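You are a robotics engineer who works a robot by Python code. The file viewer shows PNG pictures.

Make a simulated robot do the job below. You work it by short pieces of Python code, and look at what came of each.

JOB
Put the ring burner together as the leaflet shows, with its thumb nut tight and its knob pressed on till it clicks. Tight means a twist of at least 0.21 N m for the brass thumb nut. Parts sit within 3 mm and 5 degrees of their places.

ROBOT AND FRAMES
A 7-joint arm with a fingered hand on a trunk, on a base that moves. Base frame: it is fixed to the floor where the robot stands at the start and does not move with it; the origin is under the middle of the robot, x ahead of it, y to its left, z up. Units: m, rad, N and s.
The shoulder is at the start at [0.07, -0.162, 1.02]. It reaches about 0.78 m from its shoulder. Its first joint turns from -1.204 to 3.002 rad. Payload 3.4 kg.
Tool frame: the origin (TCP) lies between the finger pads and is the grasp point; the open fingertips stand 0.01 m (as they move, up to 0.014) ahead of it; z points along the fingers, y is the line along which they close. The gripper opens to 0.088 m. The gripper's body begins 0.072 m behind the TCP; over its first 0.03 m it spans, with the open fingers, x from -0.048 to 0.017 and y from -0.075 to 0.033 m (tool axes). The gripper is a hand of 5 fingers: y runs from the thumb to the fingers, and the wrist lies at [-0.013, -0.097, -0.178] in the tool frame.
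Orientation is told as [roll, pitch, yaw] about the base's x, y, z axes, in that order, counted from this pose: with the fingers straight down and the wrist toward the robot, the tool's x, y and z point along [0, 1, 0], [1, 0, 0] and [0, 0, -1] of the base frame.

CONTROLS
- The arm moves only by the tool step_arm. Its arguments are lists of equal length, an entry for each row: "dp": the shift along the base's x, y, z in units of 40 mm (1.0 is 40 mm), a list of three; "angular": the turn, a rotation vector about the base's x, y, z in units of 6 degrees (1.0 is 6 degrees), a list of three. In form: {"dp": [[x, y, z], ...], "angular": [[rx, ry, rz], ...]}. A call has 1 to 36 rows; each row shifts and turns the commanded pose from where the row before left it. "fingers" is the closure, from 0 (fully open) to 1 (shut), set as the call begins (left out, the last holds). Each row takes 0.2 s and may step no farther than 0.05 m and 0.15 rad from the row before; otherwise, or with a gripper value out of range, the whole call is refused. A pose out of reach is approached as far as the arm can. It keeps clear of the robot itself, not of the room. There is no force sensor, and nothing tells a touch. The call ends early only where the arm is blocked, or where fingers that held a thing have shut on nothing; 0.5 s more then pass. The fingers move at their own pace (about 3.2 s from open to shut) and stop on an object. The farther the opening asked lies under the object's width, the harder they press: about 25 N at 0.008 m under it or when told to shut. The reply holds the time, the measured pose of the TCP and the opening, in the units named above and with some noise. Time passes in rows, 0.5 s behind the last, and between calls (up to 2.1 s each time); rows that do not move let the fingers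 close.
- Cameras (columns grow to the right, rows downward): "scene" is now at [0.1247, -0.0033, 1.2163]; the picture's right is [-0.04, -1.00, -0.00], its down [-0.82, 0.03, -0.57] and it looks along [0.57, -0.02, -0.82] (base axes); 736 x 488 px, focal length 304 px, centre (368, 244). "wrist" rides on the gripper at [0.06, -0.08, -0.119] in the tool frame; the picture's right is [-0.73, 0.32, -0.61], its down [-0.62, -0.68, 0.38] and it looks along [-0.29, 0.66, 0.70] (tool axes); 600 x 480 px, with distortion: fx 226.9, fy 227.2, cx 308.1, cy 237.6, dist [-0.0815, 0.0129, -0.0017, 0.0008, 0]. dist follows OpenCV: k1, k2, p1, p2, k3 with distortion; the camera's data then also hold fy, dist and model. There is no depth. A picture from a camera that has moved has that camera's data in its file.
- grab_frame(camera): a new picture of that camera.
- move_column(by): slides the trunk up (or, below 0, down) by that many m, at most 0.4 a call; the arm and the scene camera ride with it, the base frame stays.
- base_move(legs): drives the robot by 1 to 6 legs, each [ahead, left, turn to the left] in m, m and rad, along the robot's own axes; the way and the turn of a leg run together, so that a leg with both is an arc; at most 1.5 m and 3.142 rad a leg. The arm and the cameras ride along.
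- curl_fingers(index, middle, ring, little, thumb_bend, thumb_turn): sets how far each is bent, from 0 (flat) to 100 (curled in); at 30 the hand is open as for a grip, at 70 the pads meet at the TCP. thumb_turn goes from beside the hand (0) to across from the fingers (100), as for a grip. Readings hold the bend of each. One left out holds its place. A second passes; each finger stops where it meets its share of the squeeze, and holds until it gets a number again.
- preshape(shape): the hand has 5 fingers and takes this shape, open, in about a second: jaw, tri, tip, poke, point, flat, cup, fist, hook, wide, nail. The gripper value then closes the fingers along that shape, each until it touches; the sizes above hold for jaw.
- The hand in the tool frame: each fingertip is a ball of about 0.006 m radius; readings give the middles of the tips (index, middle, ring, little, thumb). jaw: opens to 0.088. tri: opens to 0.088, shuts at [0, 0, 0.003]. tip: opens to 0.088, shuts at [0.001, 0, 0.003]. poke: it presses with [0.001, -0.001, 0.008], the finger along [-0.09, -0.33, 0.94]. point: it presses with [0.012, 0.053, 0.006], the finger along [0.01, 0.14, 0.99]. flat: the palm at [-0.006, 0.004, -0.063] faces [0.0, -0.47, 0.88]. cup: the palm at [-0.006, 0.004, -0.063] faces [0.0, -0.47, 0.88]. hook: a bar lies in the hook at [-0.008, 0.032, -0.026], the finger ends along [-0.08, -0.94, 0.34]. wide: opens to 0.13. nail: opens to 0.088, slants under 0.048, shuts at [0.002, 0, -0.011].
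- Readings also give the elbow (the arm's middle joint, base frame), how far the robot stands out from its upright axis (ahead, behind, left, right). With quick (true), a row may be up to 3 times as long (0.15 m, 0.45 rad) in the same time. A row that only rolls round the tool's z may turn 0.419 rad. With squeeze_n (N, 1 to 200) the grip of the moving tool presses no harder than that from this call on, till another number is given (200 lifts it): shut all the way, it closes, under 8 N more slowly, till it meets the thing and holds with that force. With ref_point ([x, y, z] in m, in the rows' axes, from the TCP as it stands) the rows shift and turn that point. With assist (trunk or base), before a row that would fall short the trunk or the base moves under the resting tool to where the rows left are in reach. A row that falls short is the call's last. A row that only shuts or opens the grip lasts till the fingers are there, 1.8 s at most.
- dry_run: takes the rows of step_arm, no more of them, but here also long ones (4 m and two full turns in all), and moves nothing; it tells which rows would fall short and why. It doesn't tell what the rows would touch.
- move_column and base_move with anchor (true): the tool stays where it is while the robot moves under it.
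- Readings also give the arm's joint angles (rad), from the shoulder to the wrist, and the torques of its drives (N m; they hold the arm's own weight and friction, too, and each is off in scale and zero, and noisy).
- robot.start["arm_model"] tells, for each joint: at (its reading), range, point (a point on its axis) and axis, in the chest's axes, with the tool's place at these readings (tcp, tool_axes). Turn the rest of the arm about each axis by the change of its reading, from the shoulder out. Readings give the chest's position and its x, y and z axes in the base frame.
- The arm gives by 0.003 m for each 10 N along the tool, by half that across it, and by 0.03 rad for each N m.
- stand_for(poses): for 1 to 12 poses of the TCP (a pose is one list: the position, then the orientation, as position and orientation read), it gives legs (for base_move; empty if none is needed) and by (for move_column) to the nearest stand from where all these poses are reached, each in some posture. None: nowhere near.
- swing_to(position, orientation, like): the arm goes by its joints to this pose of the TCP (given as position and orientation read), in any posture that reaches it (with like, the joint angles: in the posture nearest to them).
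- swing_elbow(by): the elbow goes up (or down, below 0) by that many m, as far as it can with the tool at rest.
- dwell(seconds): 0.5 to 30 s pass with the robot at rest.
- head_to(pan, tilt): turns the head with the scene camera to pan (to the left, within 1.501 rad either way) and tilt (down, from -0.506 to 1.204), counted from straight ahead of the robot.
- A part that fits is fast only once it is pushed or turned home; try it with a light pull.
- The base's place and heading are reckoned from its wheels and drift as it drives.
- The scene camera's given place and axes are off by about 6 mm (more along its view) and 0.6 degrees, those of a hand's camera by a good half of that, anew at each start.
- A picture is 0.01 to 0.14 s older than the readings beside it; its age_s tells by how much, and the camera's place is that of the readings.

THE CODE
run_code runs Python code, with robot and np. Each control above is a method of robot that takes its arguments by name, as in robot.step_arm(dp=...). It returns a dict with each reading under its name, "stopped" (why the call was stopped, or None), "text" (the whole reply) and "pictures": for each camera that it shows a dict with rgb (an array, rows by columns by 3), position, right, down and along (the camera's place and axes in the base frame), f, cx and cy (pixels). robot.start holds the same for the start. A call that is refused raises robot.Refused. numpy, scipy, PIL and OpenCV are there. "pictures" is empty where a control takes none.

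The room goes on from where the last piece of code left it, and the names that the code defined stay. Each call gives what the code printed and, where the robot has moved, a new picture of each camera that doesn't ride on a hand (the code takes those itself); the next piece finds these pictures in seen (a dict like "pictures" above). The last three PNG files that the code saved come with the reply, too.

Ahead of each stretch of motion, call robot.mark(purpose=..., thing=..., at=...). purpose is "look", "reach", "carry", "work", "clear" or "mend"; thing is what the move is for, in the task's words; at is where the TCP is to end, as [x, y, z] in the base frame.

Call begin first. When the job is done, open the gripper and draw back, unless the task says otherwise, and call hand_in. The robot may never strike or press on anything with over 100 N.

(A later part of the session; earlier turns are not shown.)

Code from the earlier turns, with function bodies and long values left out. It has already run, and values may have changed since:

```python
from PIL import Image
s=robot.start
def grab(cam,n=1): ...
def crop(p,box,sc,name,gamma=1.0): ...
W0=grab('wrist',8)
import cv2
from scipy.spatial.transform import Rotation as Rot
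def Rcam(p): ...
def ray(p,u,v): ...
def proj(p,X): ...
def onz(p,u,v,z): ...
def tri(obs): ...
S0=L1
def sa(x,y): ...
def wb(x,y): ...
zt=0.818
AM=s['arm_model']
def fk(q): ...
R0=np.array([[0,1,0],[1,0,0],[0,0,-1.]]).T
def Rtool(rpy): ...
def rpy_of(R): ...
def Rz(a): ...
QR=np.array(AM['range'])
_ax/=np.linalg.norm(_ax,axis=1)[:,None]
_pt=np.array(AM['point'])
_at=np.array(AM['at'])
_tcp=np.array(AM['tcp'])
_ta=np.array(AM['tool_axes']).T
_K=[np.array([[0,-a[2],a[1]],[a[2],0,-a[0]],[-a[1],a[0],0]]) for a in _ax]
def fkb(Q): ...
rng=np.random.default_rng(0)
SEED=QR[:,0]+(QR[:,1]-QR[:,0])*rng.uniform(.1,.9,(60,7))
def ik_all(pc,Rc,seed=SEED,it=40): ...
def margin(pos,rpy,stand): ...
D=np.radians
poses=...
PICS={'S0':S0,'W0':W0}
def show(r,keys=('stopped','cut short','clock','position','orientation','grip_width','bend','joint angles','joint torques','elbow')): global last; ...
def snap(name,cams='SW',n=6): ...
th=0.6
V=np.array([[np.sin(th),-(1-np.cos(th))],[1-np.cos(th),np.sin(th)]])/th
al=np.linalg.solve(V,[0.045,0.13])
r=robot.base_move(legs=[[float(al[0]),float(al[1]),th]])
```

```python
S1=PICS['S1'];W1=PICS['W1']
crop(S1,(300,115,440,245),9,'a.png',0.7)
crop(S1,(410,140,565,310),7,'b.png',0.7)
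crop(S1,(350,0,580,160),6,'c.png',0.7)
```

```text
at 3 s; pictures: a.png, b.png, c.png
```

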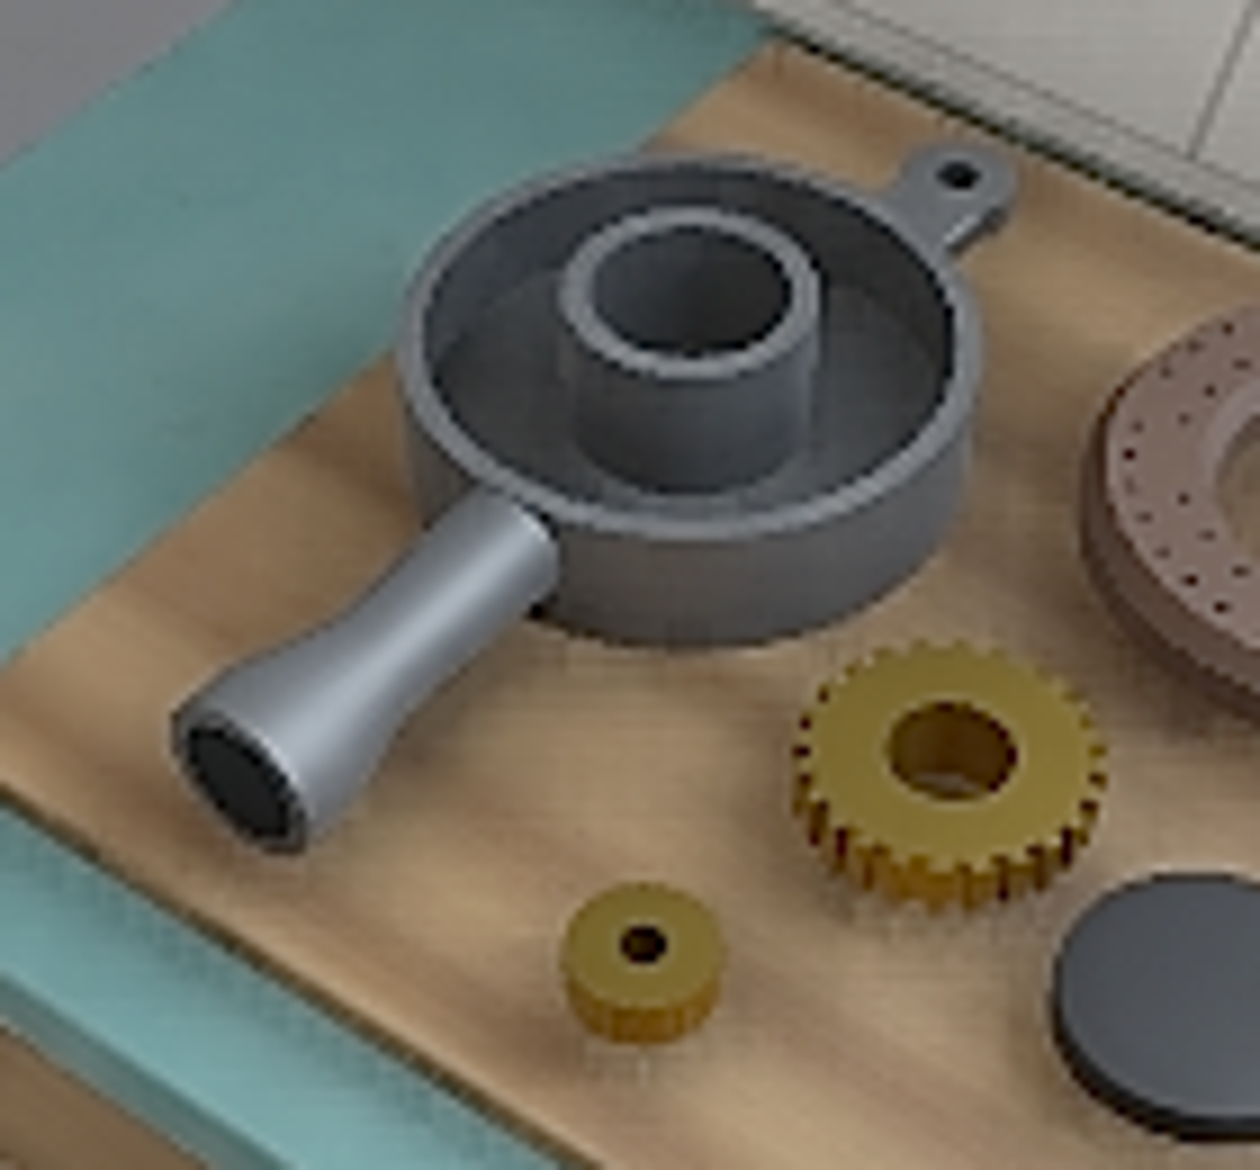

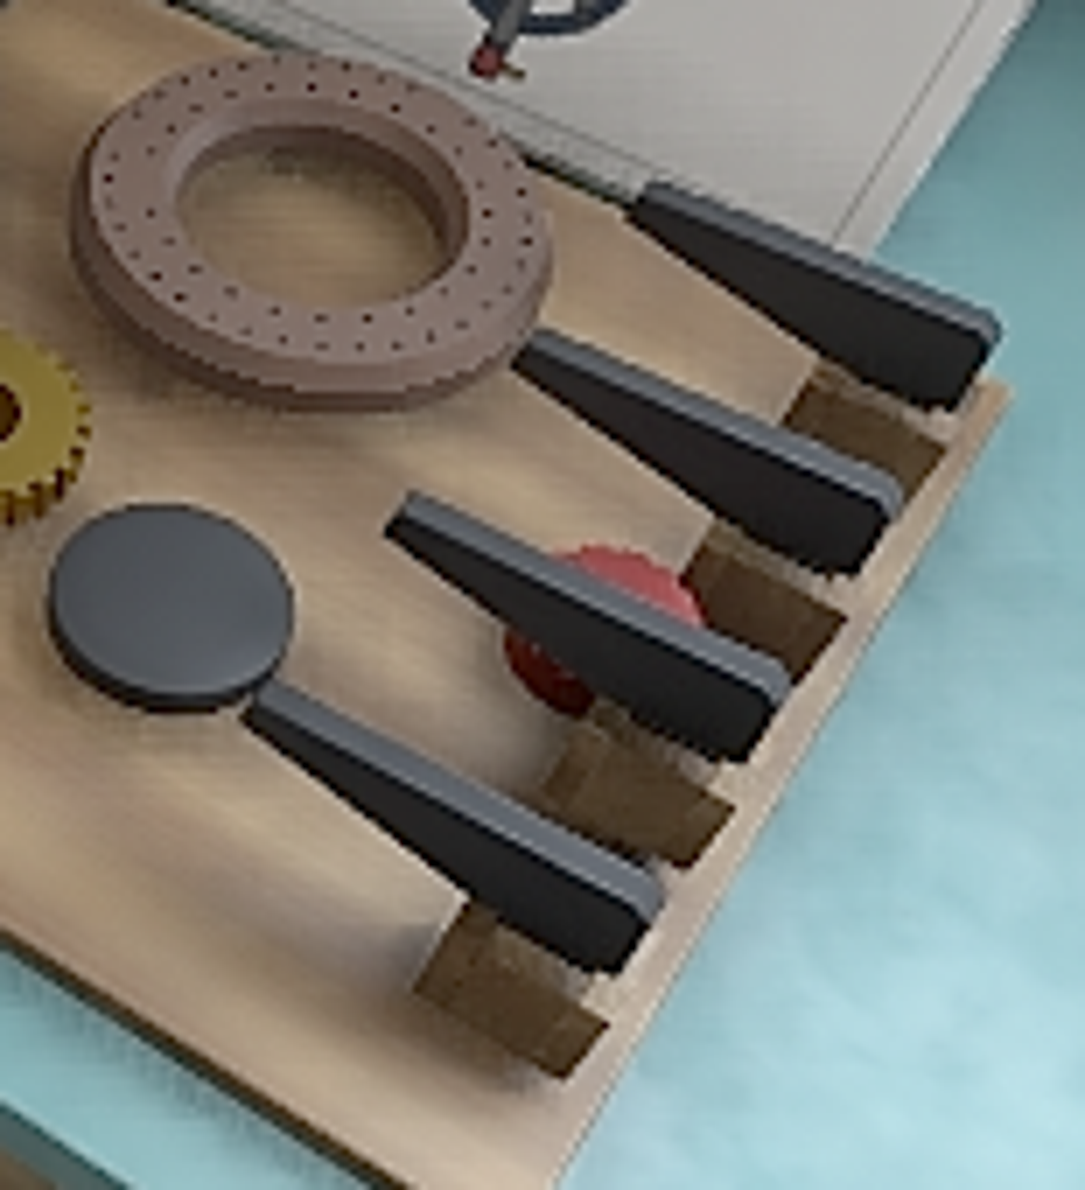

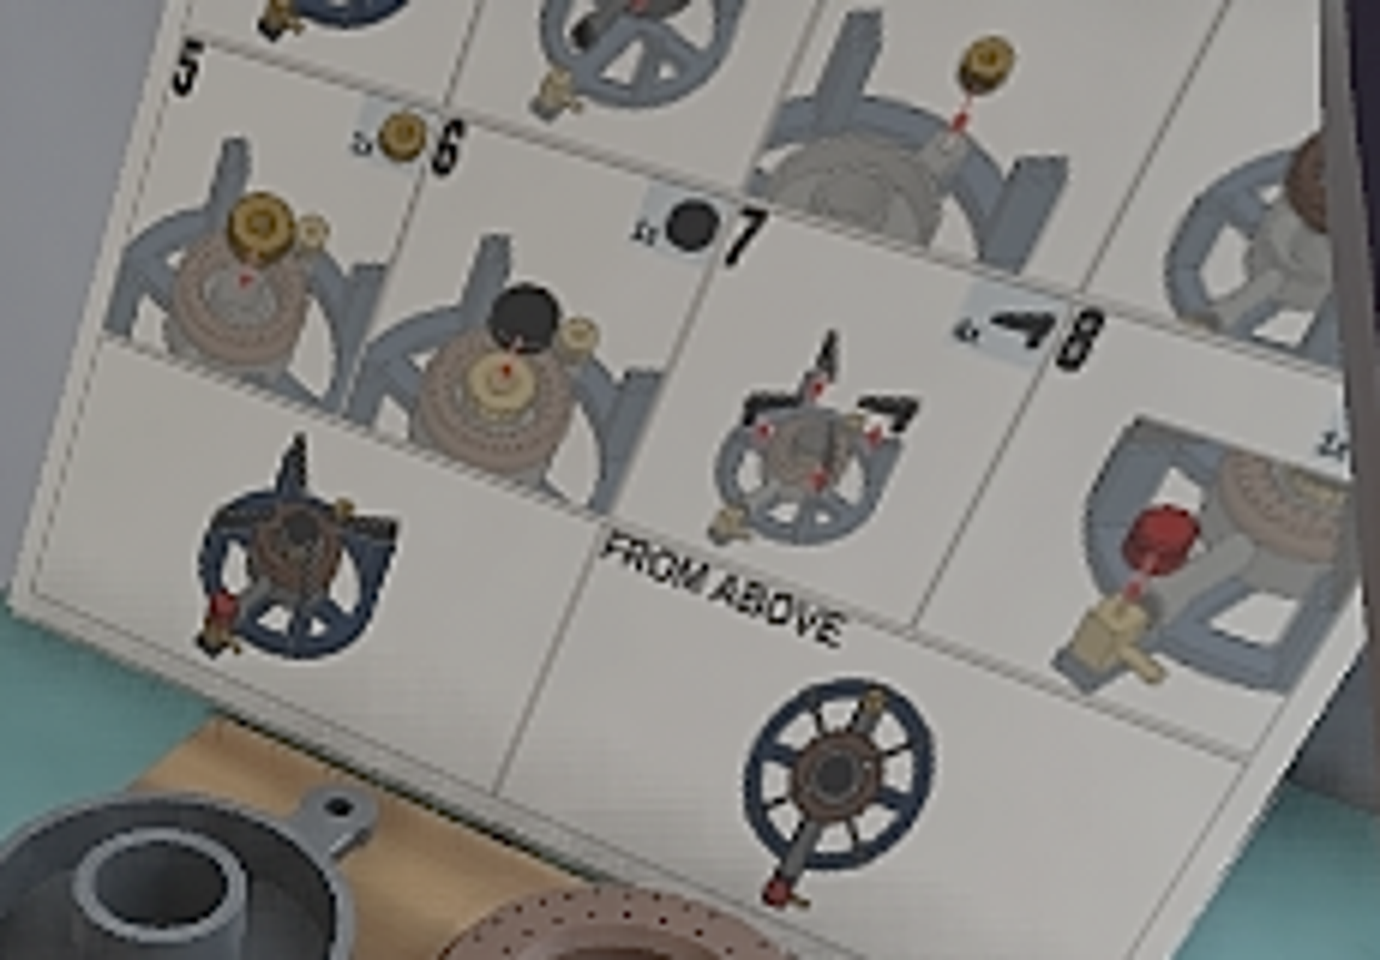

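```python
def sols(pos,rpy,z,top=4):
    x,y,h=0.0456,0.1314,0.605;Rb=Rz(h)
    Q,E=ik_all(Rb.T@(np.array(pos)-[x,y,z]),Rb.T@Rtool(rpy),seed=QR[:,0]+(QR[:,1]-QR[:,0])*rng.uniform(.05,.95,(200,7)))
    if len(Q)==0: print('   none');return
    lo=QR[:,0].copy();lo[3]=0.3
    m=np.minimum(Q-lo,QR[:,1]-Q).min(1);o=np.argsort(-m);out=[]
    for i in o:
        if all(np.abs(Q[i]-Q[j]).max()>1.0 for j in out):
            out.append(i);print('   ',round(m[i],2),Q[i].round(2),(Rb@E[i]+[x,y,z]).round(2))
        if len(out)>=top:break
for k in ['body','bodyP','nut','n+30','n-60','s1r','s1','FL','NL']:
    p_,y=poses[k]
    if 'body' in k:y=-5
    print(k);sols(p_,[0,0,D(y)],1.22 if k[:2] in('n+','n-') else 1.33,3)
```

```text
body
    0.31 [ 1.18  0.04 -2.16  0.95 -2.3   1.1  -1.01] [0.42 0.21 1.2 ]
    0.25 [ 1.24 -0.   -2.32  0.94  0.96 -1.03  2.2 ] [0.42 0.22 1.21]
    0.19 [ 0.5  -0.21 -0.3   0.94 -0.63 -1.2   1.2 ] [0.29 0.19 1.08]
bodyP
    0.96 [ 0.69  1.28 -1.57  1.31  0.34 -0.45  1.79] [ 0.42 -0.16  1.24]
    0.82 [-0.    1.13 -0.51  1.31  0.49 -0.59  1.18] [ 0.37 -0.17  1.19]
    0.51 [ 1.02  0.17  2.04  1.32 -0.37 -0.9  -1.43] [0.44 0.12 1.16]
nut
    0.38 [-0.11 -0.02 -0.34  1.75 -0.22 -1.03  0.28] [0.18 0.05 1.02]
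    0.29 [ 1.13  0.37 -2.27  1.75  0.13 -1.12  2.09] [0.46 0.11 1.19]
n+30
    0.39 [ 0.5   1.03 -0.26  0.69 -1.68  0.87  2.41] [ 0.43 -0.12  1.09]
    0.39 [ 0.94  1.2  -1.45  0.69 -0.78  0.58  2.26] [ 0.45 -0.13  1.14]
    0.39 [ 0.99  1.2  -1.56  0.69  2.45 -0.57 -0.91] [ 0.45 -0.12  1.14]
n-60
    0.55 [ 1.29  0.29  1.95  0.85 -2.02 -0.63  0.76] [0.49 0.1  1.13]
    0.55 [ 1.24  0.27  1.84  0.85  1.27  0.69 -2.42] [0.48 0.1  1.12]
    0.41 [ 1.38  0.99 -2.15  0.85 -1.89  0.99 -1.29] [ 0.48 -0.06  1.17]
s1r
    0.43 [ 1.13  0.82 -1.98  1.57 -1.16  0.98  1.15] [ 0.48 -0.02  1.22]
    0.42 [ 1.11  0.82 -1.95  1.57  1.97 -1.   -1.99] [ 0.48 -0.02  1.22]
    0.08 [ 1.4  -0.32  2.46  1.57 -1.77 -1.18  2.67] [0.39 0.27 1.26]
s1
    0.18 [-0.4  -0.07 -0.09  2.1  -0.54 -1.23  0.78] [0.1  0.01 1.04]
    0.06 [-0.36  0.13 -0.24  2.1   2.64  1.35 -2.15] [ 0.15 -0.04  1.03]
FL
    0.48 [ 1.32  0.08  2.06  1.11 -1.87 -0.43  0.48] [0.46 0.16 1.24]
    0.4 [ 1.36  0.98 -2.16  1.11  1.05 -1.01  2.06] [ 0.49 -0.06  1.28]
    0.36 [ 1.29  1.   -2.01  1.11 -2.15  1.06 -1.12] [ 0.48 -0.06  1.27]
NL
    0.82 [-0.25  1.47 -0.48  1.7   0.96 -0.24  0.48] [ 0.38 -0.21  1.28]
    0.82 [ 0.69  1.52 -1.5   1.7   0.74 -0.17  0.78] [ 0.39 -0.2   1.3 ]
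    0.53 [ 0.33  1.52 -1.12  1.7  -2.34  0.19 -2.44] [ 0.39 -0.2   1.29]
at 3 s; pictures: none, as the robot has not moved
```

```python
from scipy.spatial.transform import Slerp
def cur(): return np.array(last['position']),Rtool(last['orientation'])
def asR(o):
    if o is None: return None
    if np.isscalar(o): return Rtool([0,0,D(o)])
    o=np.array(o,float); return o if o.shape==(3,3) else Rtool(o)
def plan(wps,v=0.04,w=0.13,start=None,blend=0.03,ease=True):
    p0,R_=start if start is not None else cur()
    P=[np.array(p0)];Rs=[R_]
    for p_,o in wps:
        P.append(np.array(p_,float));Rs.append(Rs[-1] if o is None else asR(o))
    P=np.array(P);RR=Rot.from_matrix(np.array(Rs))
    seg=[max(np.linalg.norm(P[i+1]-P[i])/v,(RR[i+1]*RR[i].inv()).magnitude()/w,1e-3) for i in range(len(P)-1)]
    T=np.r_[0,np.cumsum(seg)]
    n=int(np.ceil(T[-1]+(1.5 if ease and T[-1]>1.5 else 0)))
    sp=np.ones(n)
    if ease and n>=3:
        sp[0]=sp[-1]=0.45
        if n>=5: sp[1]=sp[-2]=0.8
    ts=np.minimum(np.r_[0,np.cumsum(sp)]/sp.sum()*T[-1],T[-1])
    lin=lambda t:np.stack([np.interp(t,T,P[:,k]) for k in range(3)],-1)
    pos=[]
    for t in ts:
        h=min(blend/v,t,T[-1]-t); pos.append(lin(np.linspace(t-h,t+h,11)).mean(0))
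    pos=np.array(pos);rs=Slerp(T,RR)(ts)
    dp=np.diff(pos,axis=0)/0.04; an=np.array([(rs[i+1]*rs[i].inv()).as_rotvec() for i in range(n)])/D(6)
    return dp.round(5).tolist(),an.round(5).tolist()
def go(wps,v=0.04,w=0.13,start=None,blend=0.03,ease=True,quiet=False,**kw):
    dp,an=plan(wps,v,w,start,blend,ease)
    for i in range(0,len(dp),36):
        r=robot.step_arm(dp=dp[i:i+36],angular=an[i:i+36],**kw)
        show(r,('stopped','cut short','position','orientation','grip_width','joint torques')) if quiet else show(r)
        if r['stopped'] or r.get('cut short'): break
    return r
def dry(wps,**kw):
    dp,an=plan(wps,**kw); r=robot.dry_run(dp=dp,angular=an); print(len(dp),r['text']); return r
def a1(x,y): return (S1,300+x/9,115+y/9)
def b1(x,y): return (S1,410+x/7,140+y/7)
for n,a,b in [('crown',(521,802),(952,751)),('hub',(318,665),(691,291)),('tab',(476,573),(958,177))]:
    print(n,*tri([sa(*a),a1(*b)]))
print(tri([sa(946,1066),(S1,482,317)]))
dry([([0.45,0.41,1.0],-5)])
```

```text
crown [0.4961 0.3402 0.825 ] [0.0023, 0.0023]
hub [0.5658 0.4429 0.844 ] [0.0021, 0.0021]
tab [0.6779 0.4348 0.8074] [0.0024, 0.0024]
(array([0.3742, 0.1479, 0.7975]), [0.001, 0.001])
10 every row is in reach
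fingertips at the last pose, as now bent (base frame): [[0.499, 0.411, 0.997], [0.499, 0.397, 0.996], [0.497, 0.383, 0.999], [0.494, 0.37, 1.015], [0.4, 0.415, 0.998]]
at 3 s; pictures: scene
```

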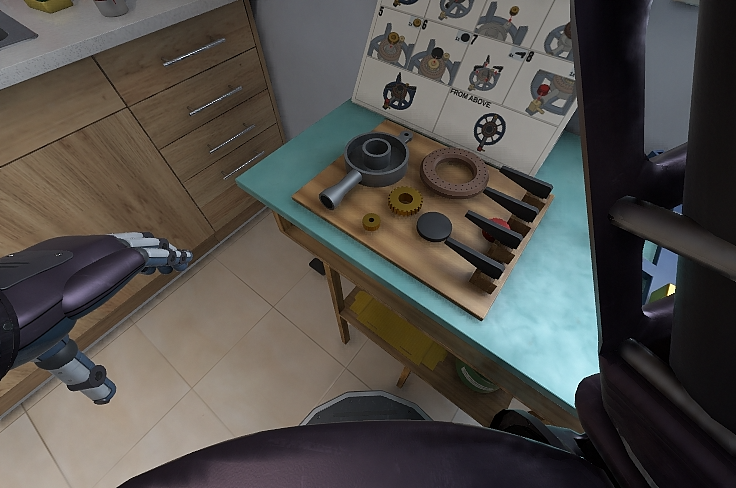

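```python
robot.mark(purpose='reach',thing='burner body',at=[0.55,0.425,0.85])
r=go([([0.45,0.41,0.99],-5)])
snap('2')
crop(PICS['W2'],(0,0,600,480),2,'a.png',0.7)
```

```text
clock 6.3
  position [0.449, 0.4109, 0.988]
  orientation [0.003, -0.002, -0.084]
  grip_width 0.0877
  bend [30.0, 30.0, 30.0, 30.0, 30.0, 97.0]
  joint angles [2.494, 0.045, -2.238, 1.677, 1.897, -1.319, 1.977]
  joint torques [10.24, 1.96, 2.08, -2.72, -0.33, -0.2, -0.07]
  elbow [0.3557, 0.1619, 1.2578]
  joints allow a turn about the tool's z of [0.524, -2.618]
at 6 s; pictures: scene, a.png
```

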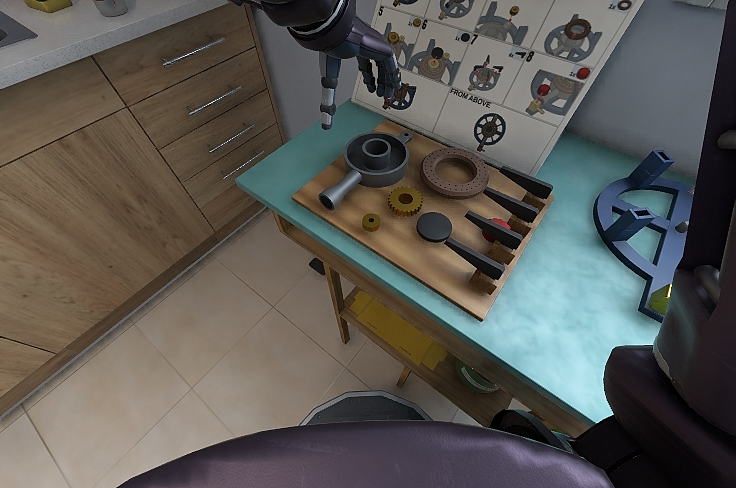

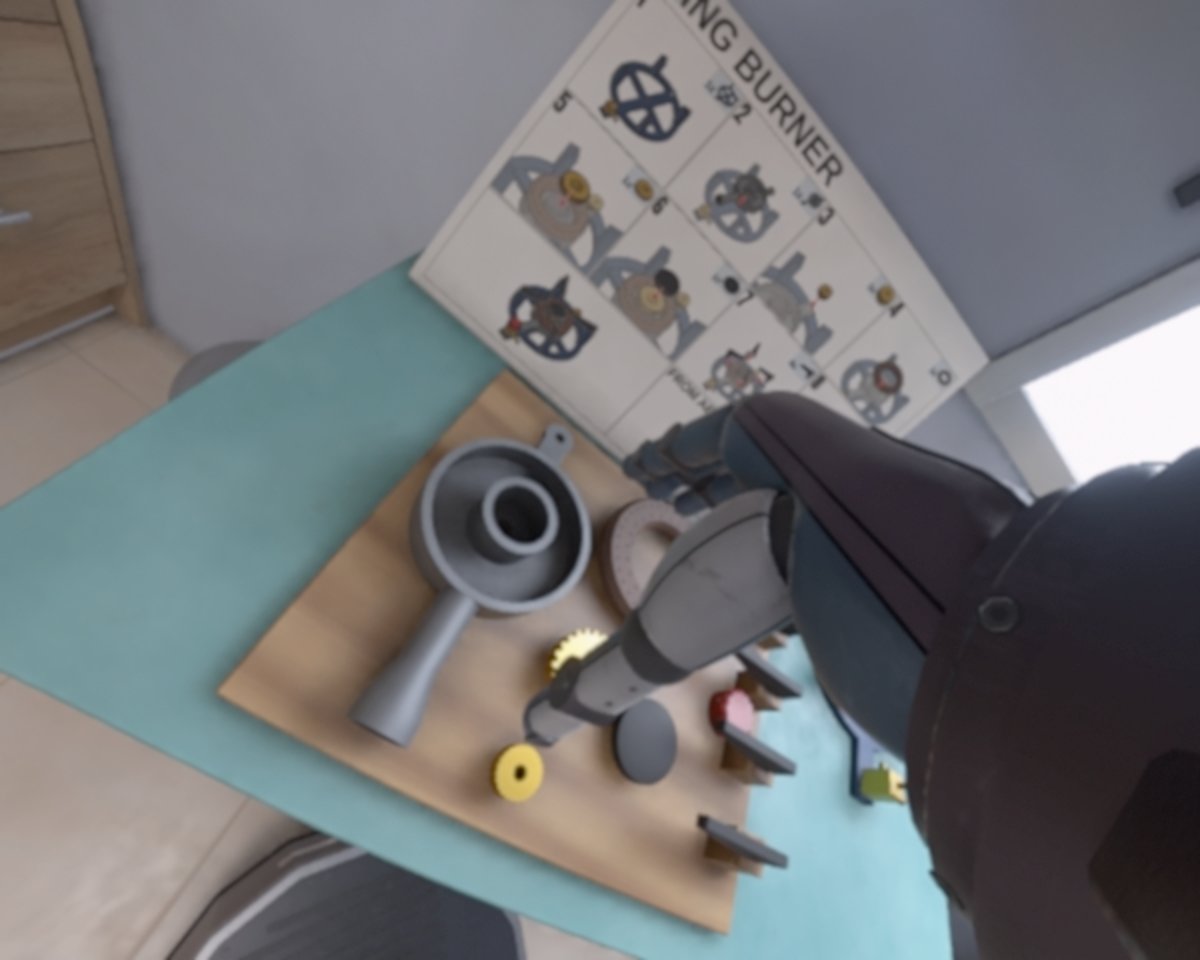

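```python
r=robot.move_column(by=0.22,anchor=True);show(r)
snap('3')
robot.mark(purpose='look',thing='burner frame and parts',at=last['position'])
r=robot.head_to(pan=-0.68,tilt=0.9);show(r);print(last['head pan, tilt'])
snap('4','S')
```

```text
clock 10.0
  position [0.4486, 0.4123, 0.9877]
  orientation [0.003, -0.002, -0.084]
  grip_width 0.0877
  bend [30.0, 30.0, 30.0, 30.0, 30.0, 97.0]
  joint angles [2.103, -0.159, -2.508, 1.775, 1.518, -1.019, 2.503]
  joint torques [11.64, 2.31, 1.81, -1.18, -0.07, -0.46, -0.12]
  elbow [0.3811, 0.2486, 1.3725]
  clock 11.4
  position [0.4497, 0.4116, 0.9882]
  orientation [0.003, -0.002, -0.084]
  grip_width 0.0877
  bend [30.0, 30.0, 30.0, 30.0, 30.0, 97.0]
  joint angles [2.105, -0.157, -2.508, 1.777, 1.518, -1.021, 2.501]
  joint torques [11.29, 2.17, 1.63, -1.49, -0.17, -0.41, -0.09]
  elbow [0.3841, 0.2454, 1.3723]
[-0.679, 0.901]
at 11 s; pictures: scene
```

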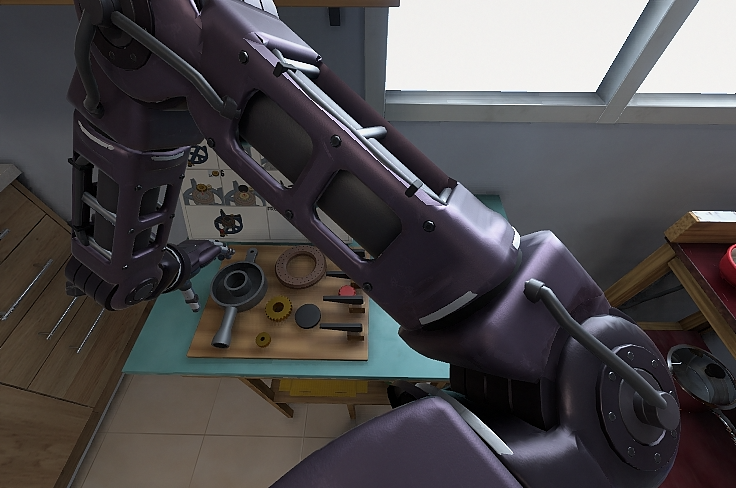

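```python
from PIL import ImageDraw
def view(name,box,sc,out,gamma=0.7,curves=None,pts=None,cam=None,grid=True):
    p=PICS[name];a=(255*(p['rgb']/255.)**gamma).astype(np.uint8)
    im=Image.fromarray(a).crop(box);im=im.resize((im.width*sc,im.height*sc),Image.BICUBIC);d=ImageDraw.Draw(im)
    c=cam or (CAM(name) if 'CAM' in globals() else p)
    if grid:
        st=10 if sc>=5 else 20 if sc>=3 else 50
        for u in range(-(-box[0]//st)*st,box[2],st): d.line([((u-box[0])*sc,0),((u-box[0])*sc,8)],fill='yellow');d.text(((u-box[0])*sc+2,8),str(u),fill='yellow')
        for v in range(-(-box[1]//st)*st,box[3],st): d.line([(0,(v-box[1])*sc),(8,(v-box[1])*sc)],fill='yellow');d.text((10,(v-box[1])*sc-4),str(v),fill='yellow')
    cols=['red','lime','cyan','magenta','orange','white']
    for i,cv in enumerate(curves or []):
        uv=(proj(c,cv)-box[:2])*sc
        for x,y in uv: d.ellipse([x-1,y-1,x+1,y+1],fill=cols[i%6])
    for uv in (pts or []):
        x,y=(np.array(uv)-box[:2])*sc;d.line([(x-5,y),(x+5,y)],fill='red');d.line([(x,y-5),(x,y+5)],fill='red')
    if out: im.save(out)
    return im
def tile(ims,out):
    W=sum(i.width for i in ims);H=max(i.height for i in ims);t=Image.new('RGB',(W,H));x=0
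    for i in ims:t.paste(i,(x,0));x+=i.width
    t.save(out)
view('S3',(0,0,736,488),2,'a.png')
view('S4',(150,190,390,390),6,'b.png')
view('W2',(160,190,400,420),5,'c.png')
for k,p in PICS.items():print(k,p['position'],p['along'],p['right'])
```

```text
S0 [ 0.1247 -0.0033  1.2163] [ 0.5657 -0.023  -0.8243] [-0.0409 -0.9992 -0.0002]
W0 [0.1273 0.2376 1.1048] [ 0.6577 -0.2884 -0.696 ] [ 0.3237 -0.726   0.6068]
S1 [0.1499 0.1997 1.2163] [ 0.4779  0.3038 -0.8242] [ 0.5358 -0.8443 -0.0005]
W1 [0.0132 0.3996 1.1035] [ 0.7052  0.1381 -0.6955] [ 0.679  -0.4142  0.6062]
S2 [0.151  0.2003 1.2164] [ 0.4772  0.3034 -0.8247] [ 0.5357 -0.8444 -0.0006]
W2 [0.374  0.4779 1.1075] [ 0.6327 -0.3399 -0.6958] [ 0.2594 -0.7536  0.604 ]
S3 [0.1513 0.2006 1.4352] [ 0.4771  0.3032 -0.8249] [ 0.5358 -0.8444 -0.0005]
W3 [0.3743 0.4776 1.108 ] [ 0.6317 -0.3429 -0.6953] [ 0.2604 -0.7508  0.607 ]
S4 [0.1671 0.1547 1.4404] [ 0.6188 -0.0446 -0.7843] [-0.0717 -0.9974  0.0001]
at 11 s; pictures: a.png, b.png, c.png
```

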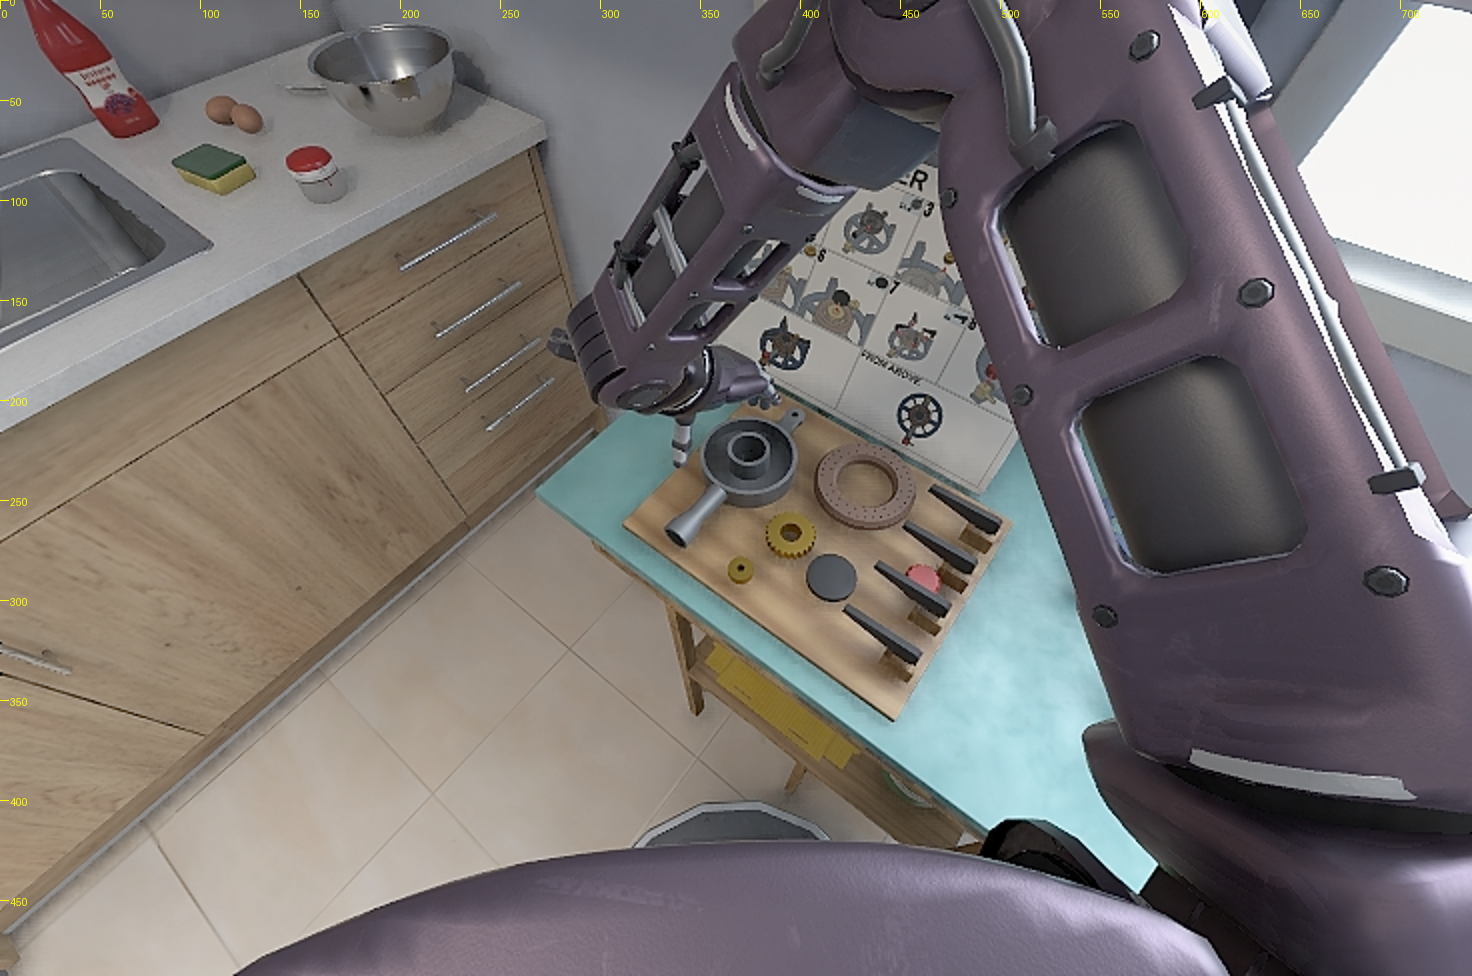

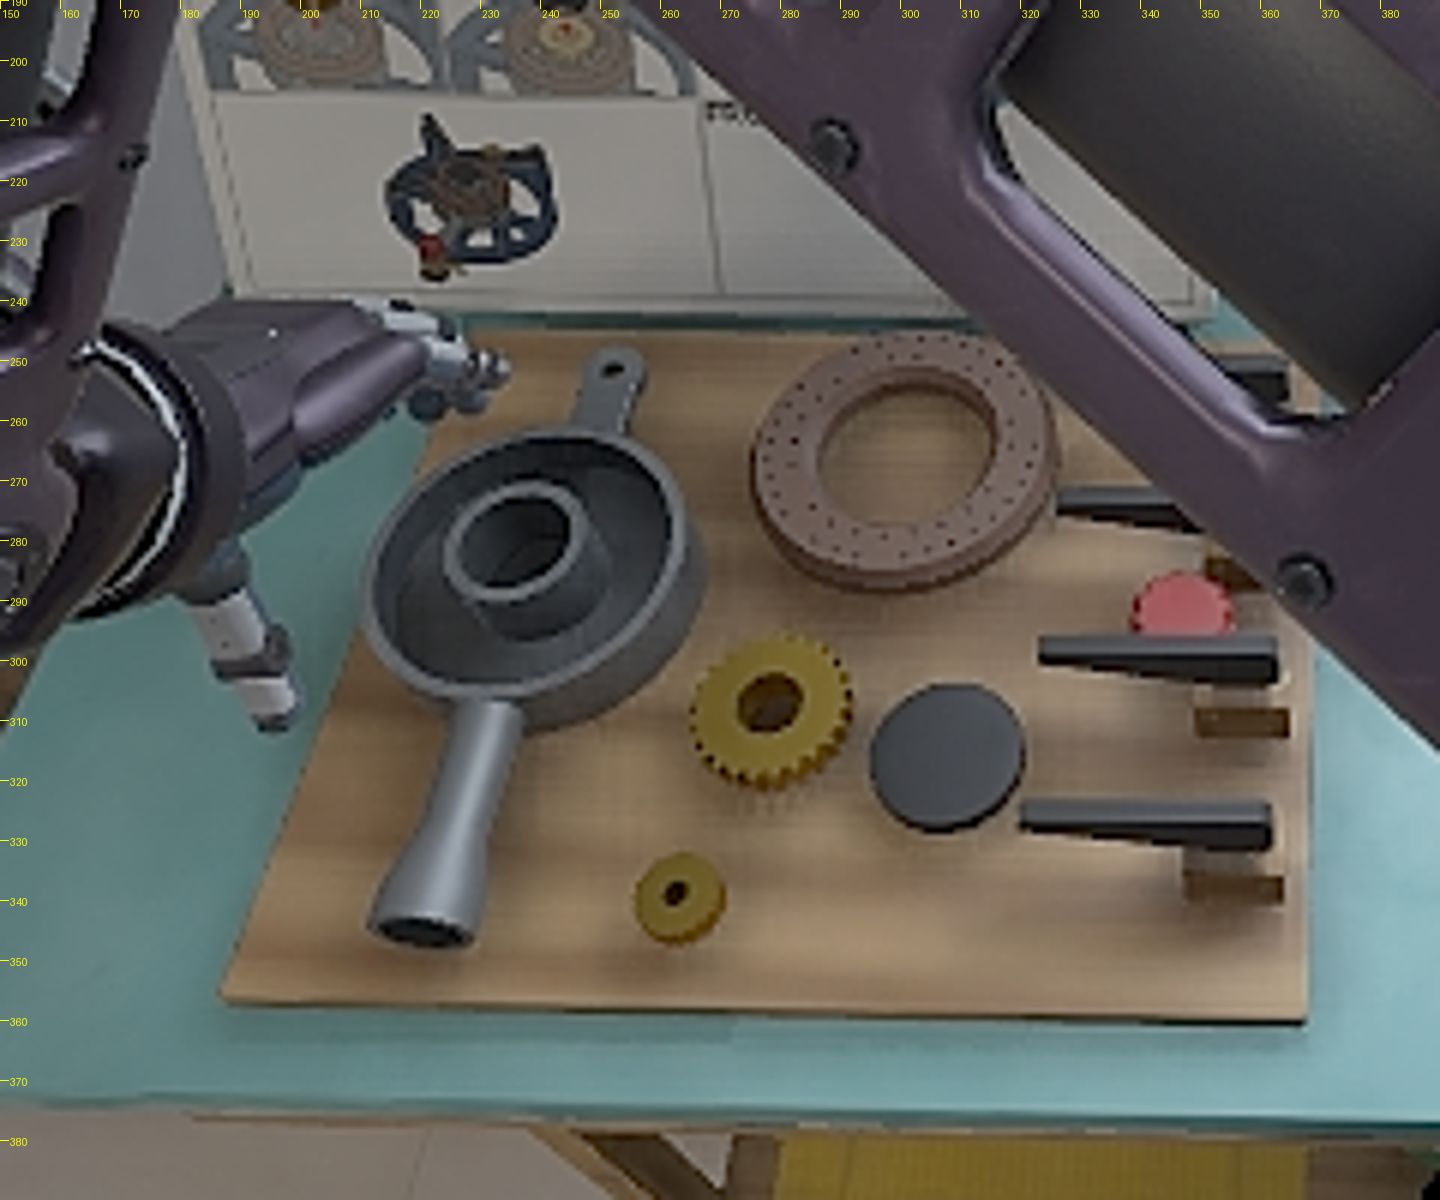

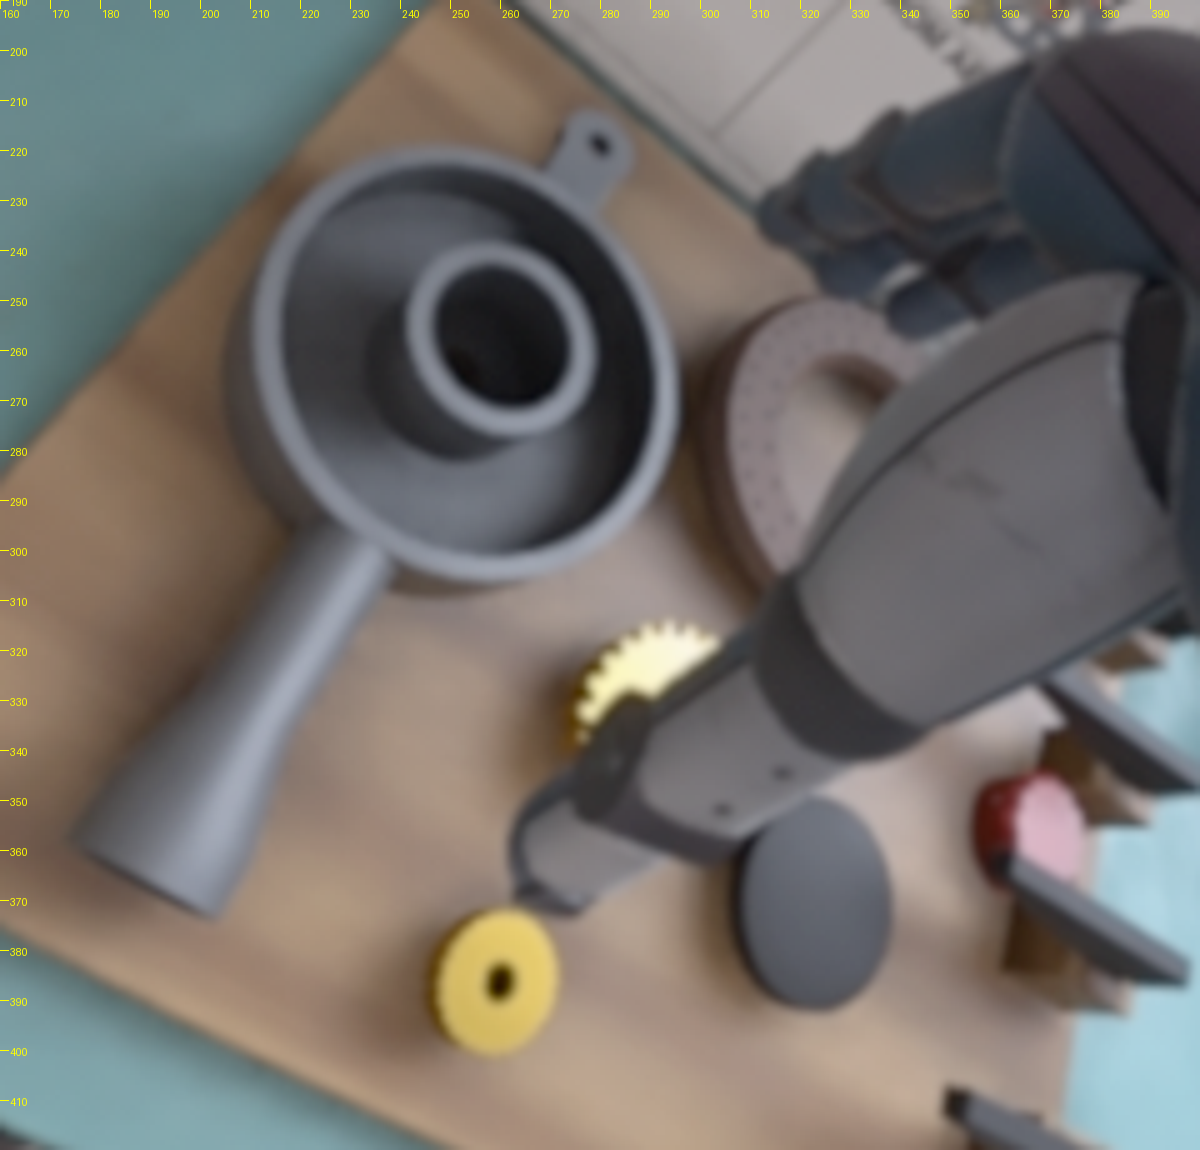

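```python
OBS={}
def ob(pt,img,u,v,sg=0.4): OBS.setdefault(pt,{})[img]=(u,v,sg)
def obc(img,x0,y0,sc,d,sg=0.4):
    for k,(x,y) in d.items(): ob(k,img,x0+x/sc,y0+y/sc,sg)
obc('S0',30,0,4,{'crown':(521,802),'hub':(318,665),'tab':(476,573),'cap':(671,850),'bFR':(946,1066)})
obc('W0',100,40,4,{'crown':(589,381),'hub':(514,147),'cap':(670,515),'nut':(447,405),'bFR':(774,851),'bFL':(60,160)},0.6)
obc('S1',300,115,9,{'crown':(952,751),'hub':(691,290),'tab':(958,177),'nut':(643,944)},0.3)
obc('S1',410,140,7,{'cap':(171,598)})
obc('S3',0,0,2,{'crown':(791,532),'hub':(748.5,447),'tab':(795,415),'nut':(741,568),'cap':(831.5,576.5),'bFR':(894,718),'bFL':(623,523),'tFL':(536,492)},0.6)
obc('S4',150,190,6,{'crown':(770,702),'hub':(514,540),'tab':(613,369),'nut':(676,893),'cap':(947,754),'bFR':(1306,1019),'bFL':(219,997)},0.3)
obc('W2',160,190,5,{'hub':(501,338),'tab':(599,145),'nut':(499,982),'cap':(816,902)},0.3)
obc('W2',0,0,2,{'bFL':(219,691),'bFR':(729,935)},0.8)
obc('W0',0,0,2,{'tFL':(27,26)},0.8);obc('W1',0,0,2,{'tFL':(588,329)},0.8);ob('tFL','S1',235.5,179.5,0.8);ob('tFL','S4',122,372,1.0)
obc('S3',0,0,2,{'f1':(570,650),'f2':(432,794),'cab':(341,335)},0.7)
ob('f1','S1',273,308,1.);ob('f2','S1',193,382,1.);ob('cab','S1',127,107,1.)
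obc('W1',0,0,2,{'f1':(365,478),'f2':(149,504),'cab':(459,77)},0.8)
FIX={}   # points with known place (img -> xyz)
STAND={'S0':0,'W0':0}
CAL={'S':np.zeros(8),'W':np.zeros(8),'st':{0:np.zeros(3)},'im':{}}
PTS={}
def CAM(name,cal=None,p=None):
    cal=cal or CAL;p=p or PICS[name];c=cal[name[0]]
    R=p.get('_R');
    if R is None: R=p['_R']=Rcam(p)
    o=np.array(p['position'])+R@c[:3];R=R@Rot.from_rotvec(c[3:6]).as_matrix()
    if name in cal['im']:
        e=cal['im'][name];o=o+e[:3];R=Rot.from_rotvec(e[3:]).as_matrix()@R
    if name in STAND:
        e=cal['st'][STAND[name]];o=Rz(e[2])@o+[e[0],e[1],0];R=Rz(e[2])@R
    q={k:v for k,v in p.items()};q.update(position=o,right=R[:,0],down=R[:,1],along=R[:,2],cx=p['cx']+c[6],cy=p['cy']+c[7],_R=R);return q
_Rc=Rcam
def Rcam(p): return p['_R'] if '_R' in p else _Rc(p)
from scipy.sparse import lil_matrix
def BA(verbose=True,sp=0.0006,sr=0.0012):
    pts=[k for k in OBS if len(OBS[k])>=2 and k not in FIX];imgs=sorted({i for k in OBS for i in OBS[k]});sts=sorted(CAL['st'])
    for k in pts:
        if k not in PTS: PTS[k]=tri([(CAM(i),u,v) for i,(u,v,_) in OBS[k].items()])[0]
    x0=np.concatenate([CAL['S'],CAL['W']]+[CAL['st'][k] for k in sts]+[CAL['im'].get(i,np.zeros(6)) for i in imgs]+[PTS[k] for k in pts])
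    sig=np.r_[[.004,.004,.007],[.007]*3,[.4,.4],[.0025,.0025,.004],[.004]*3,[.5,.5],[.005,.005,.01]*len(sts),([sp]*3+[sr]*3)*len(imgs)]
    n0=len(sig);ni=16+3*len(sts)
    L={i:[k for k in pts+list(FIX) if i in OBS[k]] for i in imgs}
    UV={i:np.array([OBS[k][i] for k in L[i]]) for i in imgs};ix={k:j for j,k in enumerate(pts)}
    def un(x): return {'S':x[:8],'W':x[8:16],'st':{k:x[16+3*j:19+3*j] for j,k in enumerate(sts)},'im':{i:x[ni+6*j:ni+6*j+6] for j,i in enumerate(imgs)}},x[n0:].reshape(-1,3)
    def f(x):
        cal,X=un(x);o=[x[:n0]/sig]
        for i in imgs:
            if L[i]: o.append(((proj(CAM(i,cal),np.array([X[ix[k]] if k in ix else FIX[k] for k in L[i]]))-UV[i][:,:2])/UV[i][:,2:]).ravel())
        return np.concatenate(o)
    m=len(f(x0));Sp=lil_matrix((m,len(x0)),dtype=int);Sp[np.arange(n0),np.arange(n0)]=1;row=n0
    for j,i in enumerate(imgs):
        for k in L[i]:
            Sp[row:row+2,:ni]=1;Sp[row:row+2,ni+6*j:ni+6*j+6]=1
            if k in ix: Sp[row:row+2,n0+3*ix[k]:n0+3*ix[k]+3]=1
            row+=2
    from scipy.optimize._numdiff import approx_derivative
    x=x0.copy();Sp=Sp.tocsr()
    for it in range(12):
        e=f(x);J=approx_derivative(f,x,method='2-point',abs_step=1e-6,sparsity=Sp).toarray()
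        w=np.ones(m);w[n0:]=1/(1+(e[n0:]/(2.5 if it>2 else 30))**2)
        H=J.T@(J*w[:,None]);x=x-np.linalg.solve(H+1e-6*np.eye(len(x)),J.T@(w*e))
    C=np.sqrt(np.diag(np.linalg.inv(H)));cal,X=un(x);CAL.update(cal);e=f(x)
    global PSD;PSD={}
    for k in pts: PTS[k]=X[ix[k]];PSD[k]=C[n0+3*ix[k]:n0+3*ix[k]+3]
    print('S',cal['S'],C[:6]);print('W',cal['W'],C[8:14]);print('st',cal['st'],'rms',np.sqrt(np.mean(e[n0:]**2)).round(2),'prior rms',np.sqrt(np.mean(e[:n0]**2)).round(2))
    row=n0
    for i in imgs:
        for k in L[i]:
            if np.abs(e[row:row+2]).max()>3: print('  out',i,k,e[row:row+2]*OBS[k][i][2])
            row+=2
    if verbose:
        for k in pts:
            if not k.startswith('_'): print(k,PTS[k],PSD[k])
BA()
```

```text
S [-0.0018  0.0072 -0.0043 -0.0114  0.0031 -0.0021  0.1012 -0.1773] [0.0019 0.0021 0.0028 0.0029 0.0029 0.003 ]
W [-0.0006 -0.002  -0.0031  0.0016 -0.0016  0.0017  0.1274  0.067 ] [0.0021 0.0019 0.0028 0.0029 0.003  0.0028]
st {0: array([0.0014, 0.0035, 0.008 ])} rms 0.75 prior rms 0.45
  out S1 f2 [-0.7236  6.4751]
crown [0.4577 0.3232 0.8488] [0.0022 0.0019 0.0035]
hub [0.5189 0.4166 0.8679] [0.0022 0.0021 0.0033]
tab [0.6192 0.4074 0.8352] [0.0027 0.0023 0.0036]
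cap [0.4373 0.2615 0.8419] [0.0019 0.0018 0.0033]
bFR [0.3426 0.1428 0.8288] [0.0018 0.0016 0.0036]
nut [0.3922 0.3475 0.8461] [0.0019 0.0018 0.0032]
bFL [0.3751 0.4981 0.8272] [0.0021 0.0022 0.0034]
tFL [0.3559 0.6181 0.8188] [0.0029 0.0035 0.004 ]
f1 [0.3425 0.7895 0.0097] [0.0069 0.0128 0.029 ]
f2 [-0.0494  0.8361 -0.0119] [0.0055 0.0164 0.0361]
cab [0.4454 1.1693 0.7295] [0.0059 0.0113 0.0075]
at 11 s; pictures: none, as the robot has not moved
```

```python
del OBS['f2']['S1']
def pw(name,x0,y0,sc,x,y): return (CAM(name),x0+x/sc,y0+y/sc)
A_=tri([pw('W2',0,0,2,410,274),pw('W0',0,0,2,410,52),pw('W1',0,0,2,752,355),pw('S1',350,0,6,12,607)])
B_=tri([pw('W2',0,0,2,989,360),pw('W0',0,0,2,859,141)])
C_=tri([pw('S1',350,0,6,838,774),pw('W0',190,0,5,633,568),pw('S3',0,0,2,920,415),pw('S0',30,0,4,768,438)])
D_=tri([pw('S1',350,0,6,987,62),pw('W0',190,0,5,841,187),pw('W2',0,0,2,825,292),pw('W1',0,0,2,986,448)])
print(A_,B_,C_,D_)
Pl=np.array([A_[0],B_[0],C_[0],D_[0]]);nrm=np.linalg.svd(Pl-Pl.mean(0))[2][2];nrm*=-np.sign(nrm[0])
ex=np.cross([0,0,1],nrm);ex/=np.linalg.norm(ex);ey=np.cross(ex,nrm);print(nrm,ex,ey)
LO=A_[0]-0.01*ex-0.32*ey;RES=0.0007
HANDPOLY=np.array([(305,228),(330,205),(365,190),(395,190),(440,208),(520,243),(600,218),(600,480),(470,480),(448,400),(425,365),(392,325),(345,342),(275,378),(257,370),(259,345),(318,298),(335,262),(318,252)])
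def handmask(): 
    m=np.ones((480,600),np.uint8);cv2.fillPoly(m,[HANDPOLY.astype(np.int32)],0);return m
def rect(name,O,ex,ey,res,w,h):
    g=np.stack(np.meshgrid(np.arange(w),np.arange(h)),-1).reshape(-1,2)*res
    X=O+g[:,:1]*ex+g[:,1:]*ey;c=CAM(name);uv=(proj(c,X)-0.5).reshape(h,w,2).astype(np.float32)
    a=cv2.remap(PICS[name]['rgb'],uv[...,0],uv[...,1],cv2.INTER_CUBIC)
    m=handmask() if name[0]=='W' else np.ones((488,736),np.uint8)
    m=cv2.remap(m,uv[...,0],uv[...,1],cv2.INTER_NEAREST)*(((X-c['position'])@c['along']).reshape(h,w)>0.02)
    return a,m
def lrect(n): return rect(n,LO,ex,ey,RES,620,480)
ims=[Image.fromarray(lrect(n)[0]) for n in ['S0','S2','S3','W0','W1','W2']]
tile(ims[:3],'a.png');tile(ims[3:],'b.png')
```

```text
(array([0.6758, 0.5776, 0.8234]), [0.0011, 0.0009, 0.0007, 0.0019]) (array([0.7892, 0.1477, 1.0831]), [0.0001, 0.0001]) (array([0.6736, 0.2674, 0.8687]), [0.0004, 0.0007, 0.0003, 0.0004]) (array([0.764 , 0.3096, 1.0178]), [0.0011, 0.0005, 0.0006, 0.0015])
[-0.8604  0.078   0.5036] [-0.0903 -0.9959  0.    ] [-0.5016  0.0455 -0.8639]
at 11 s; pictures: a.png, b.png
```

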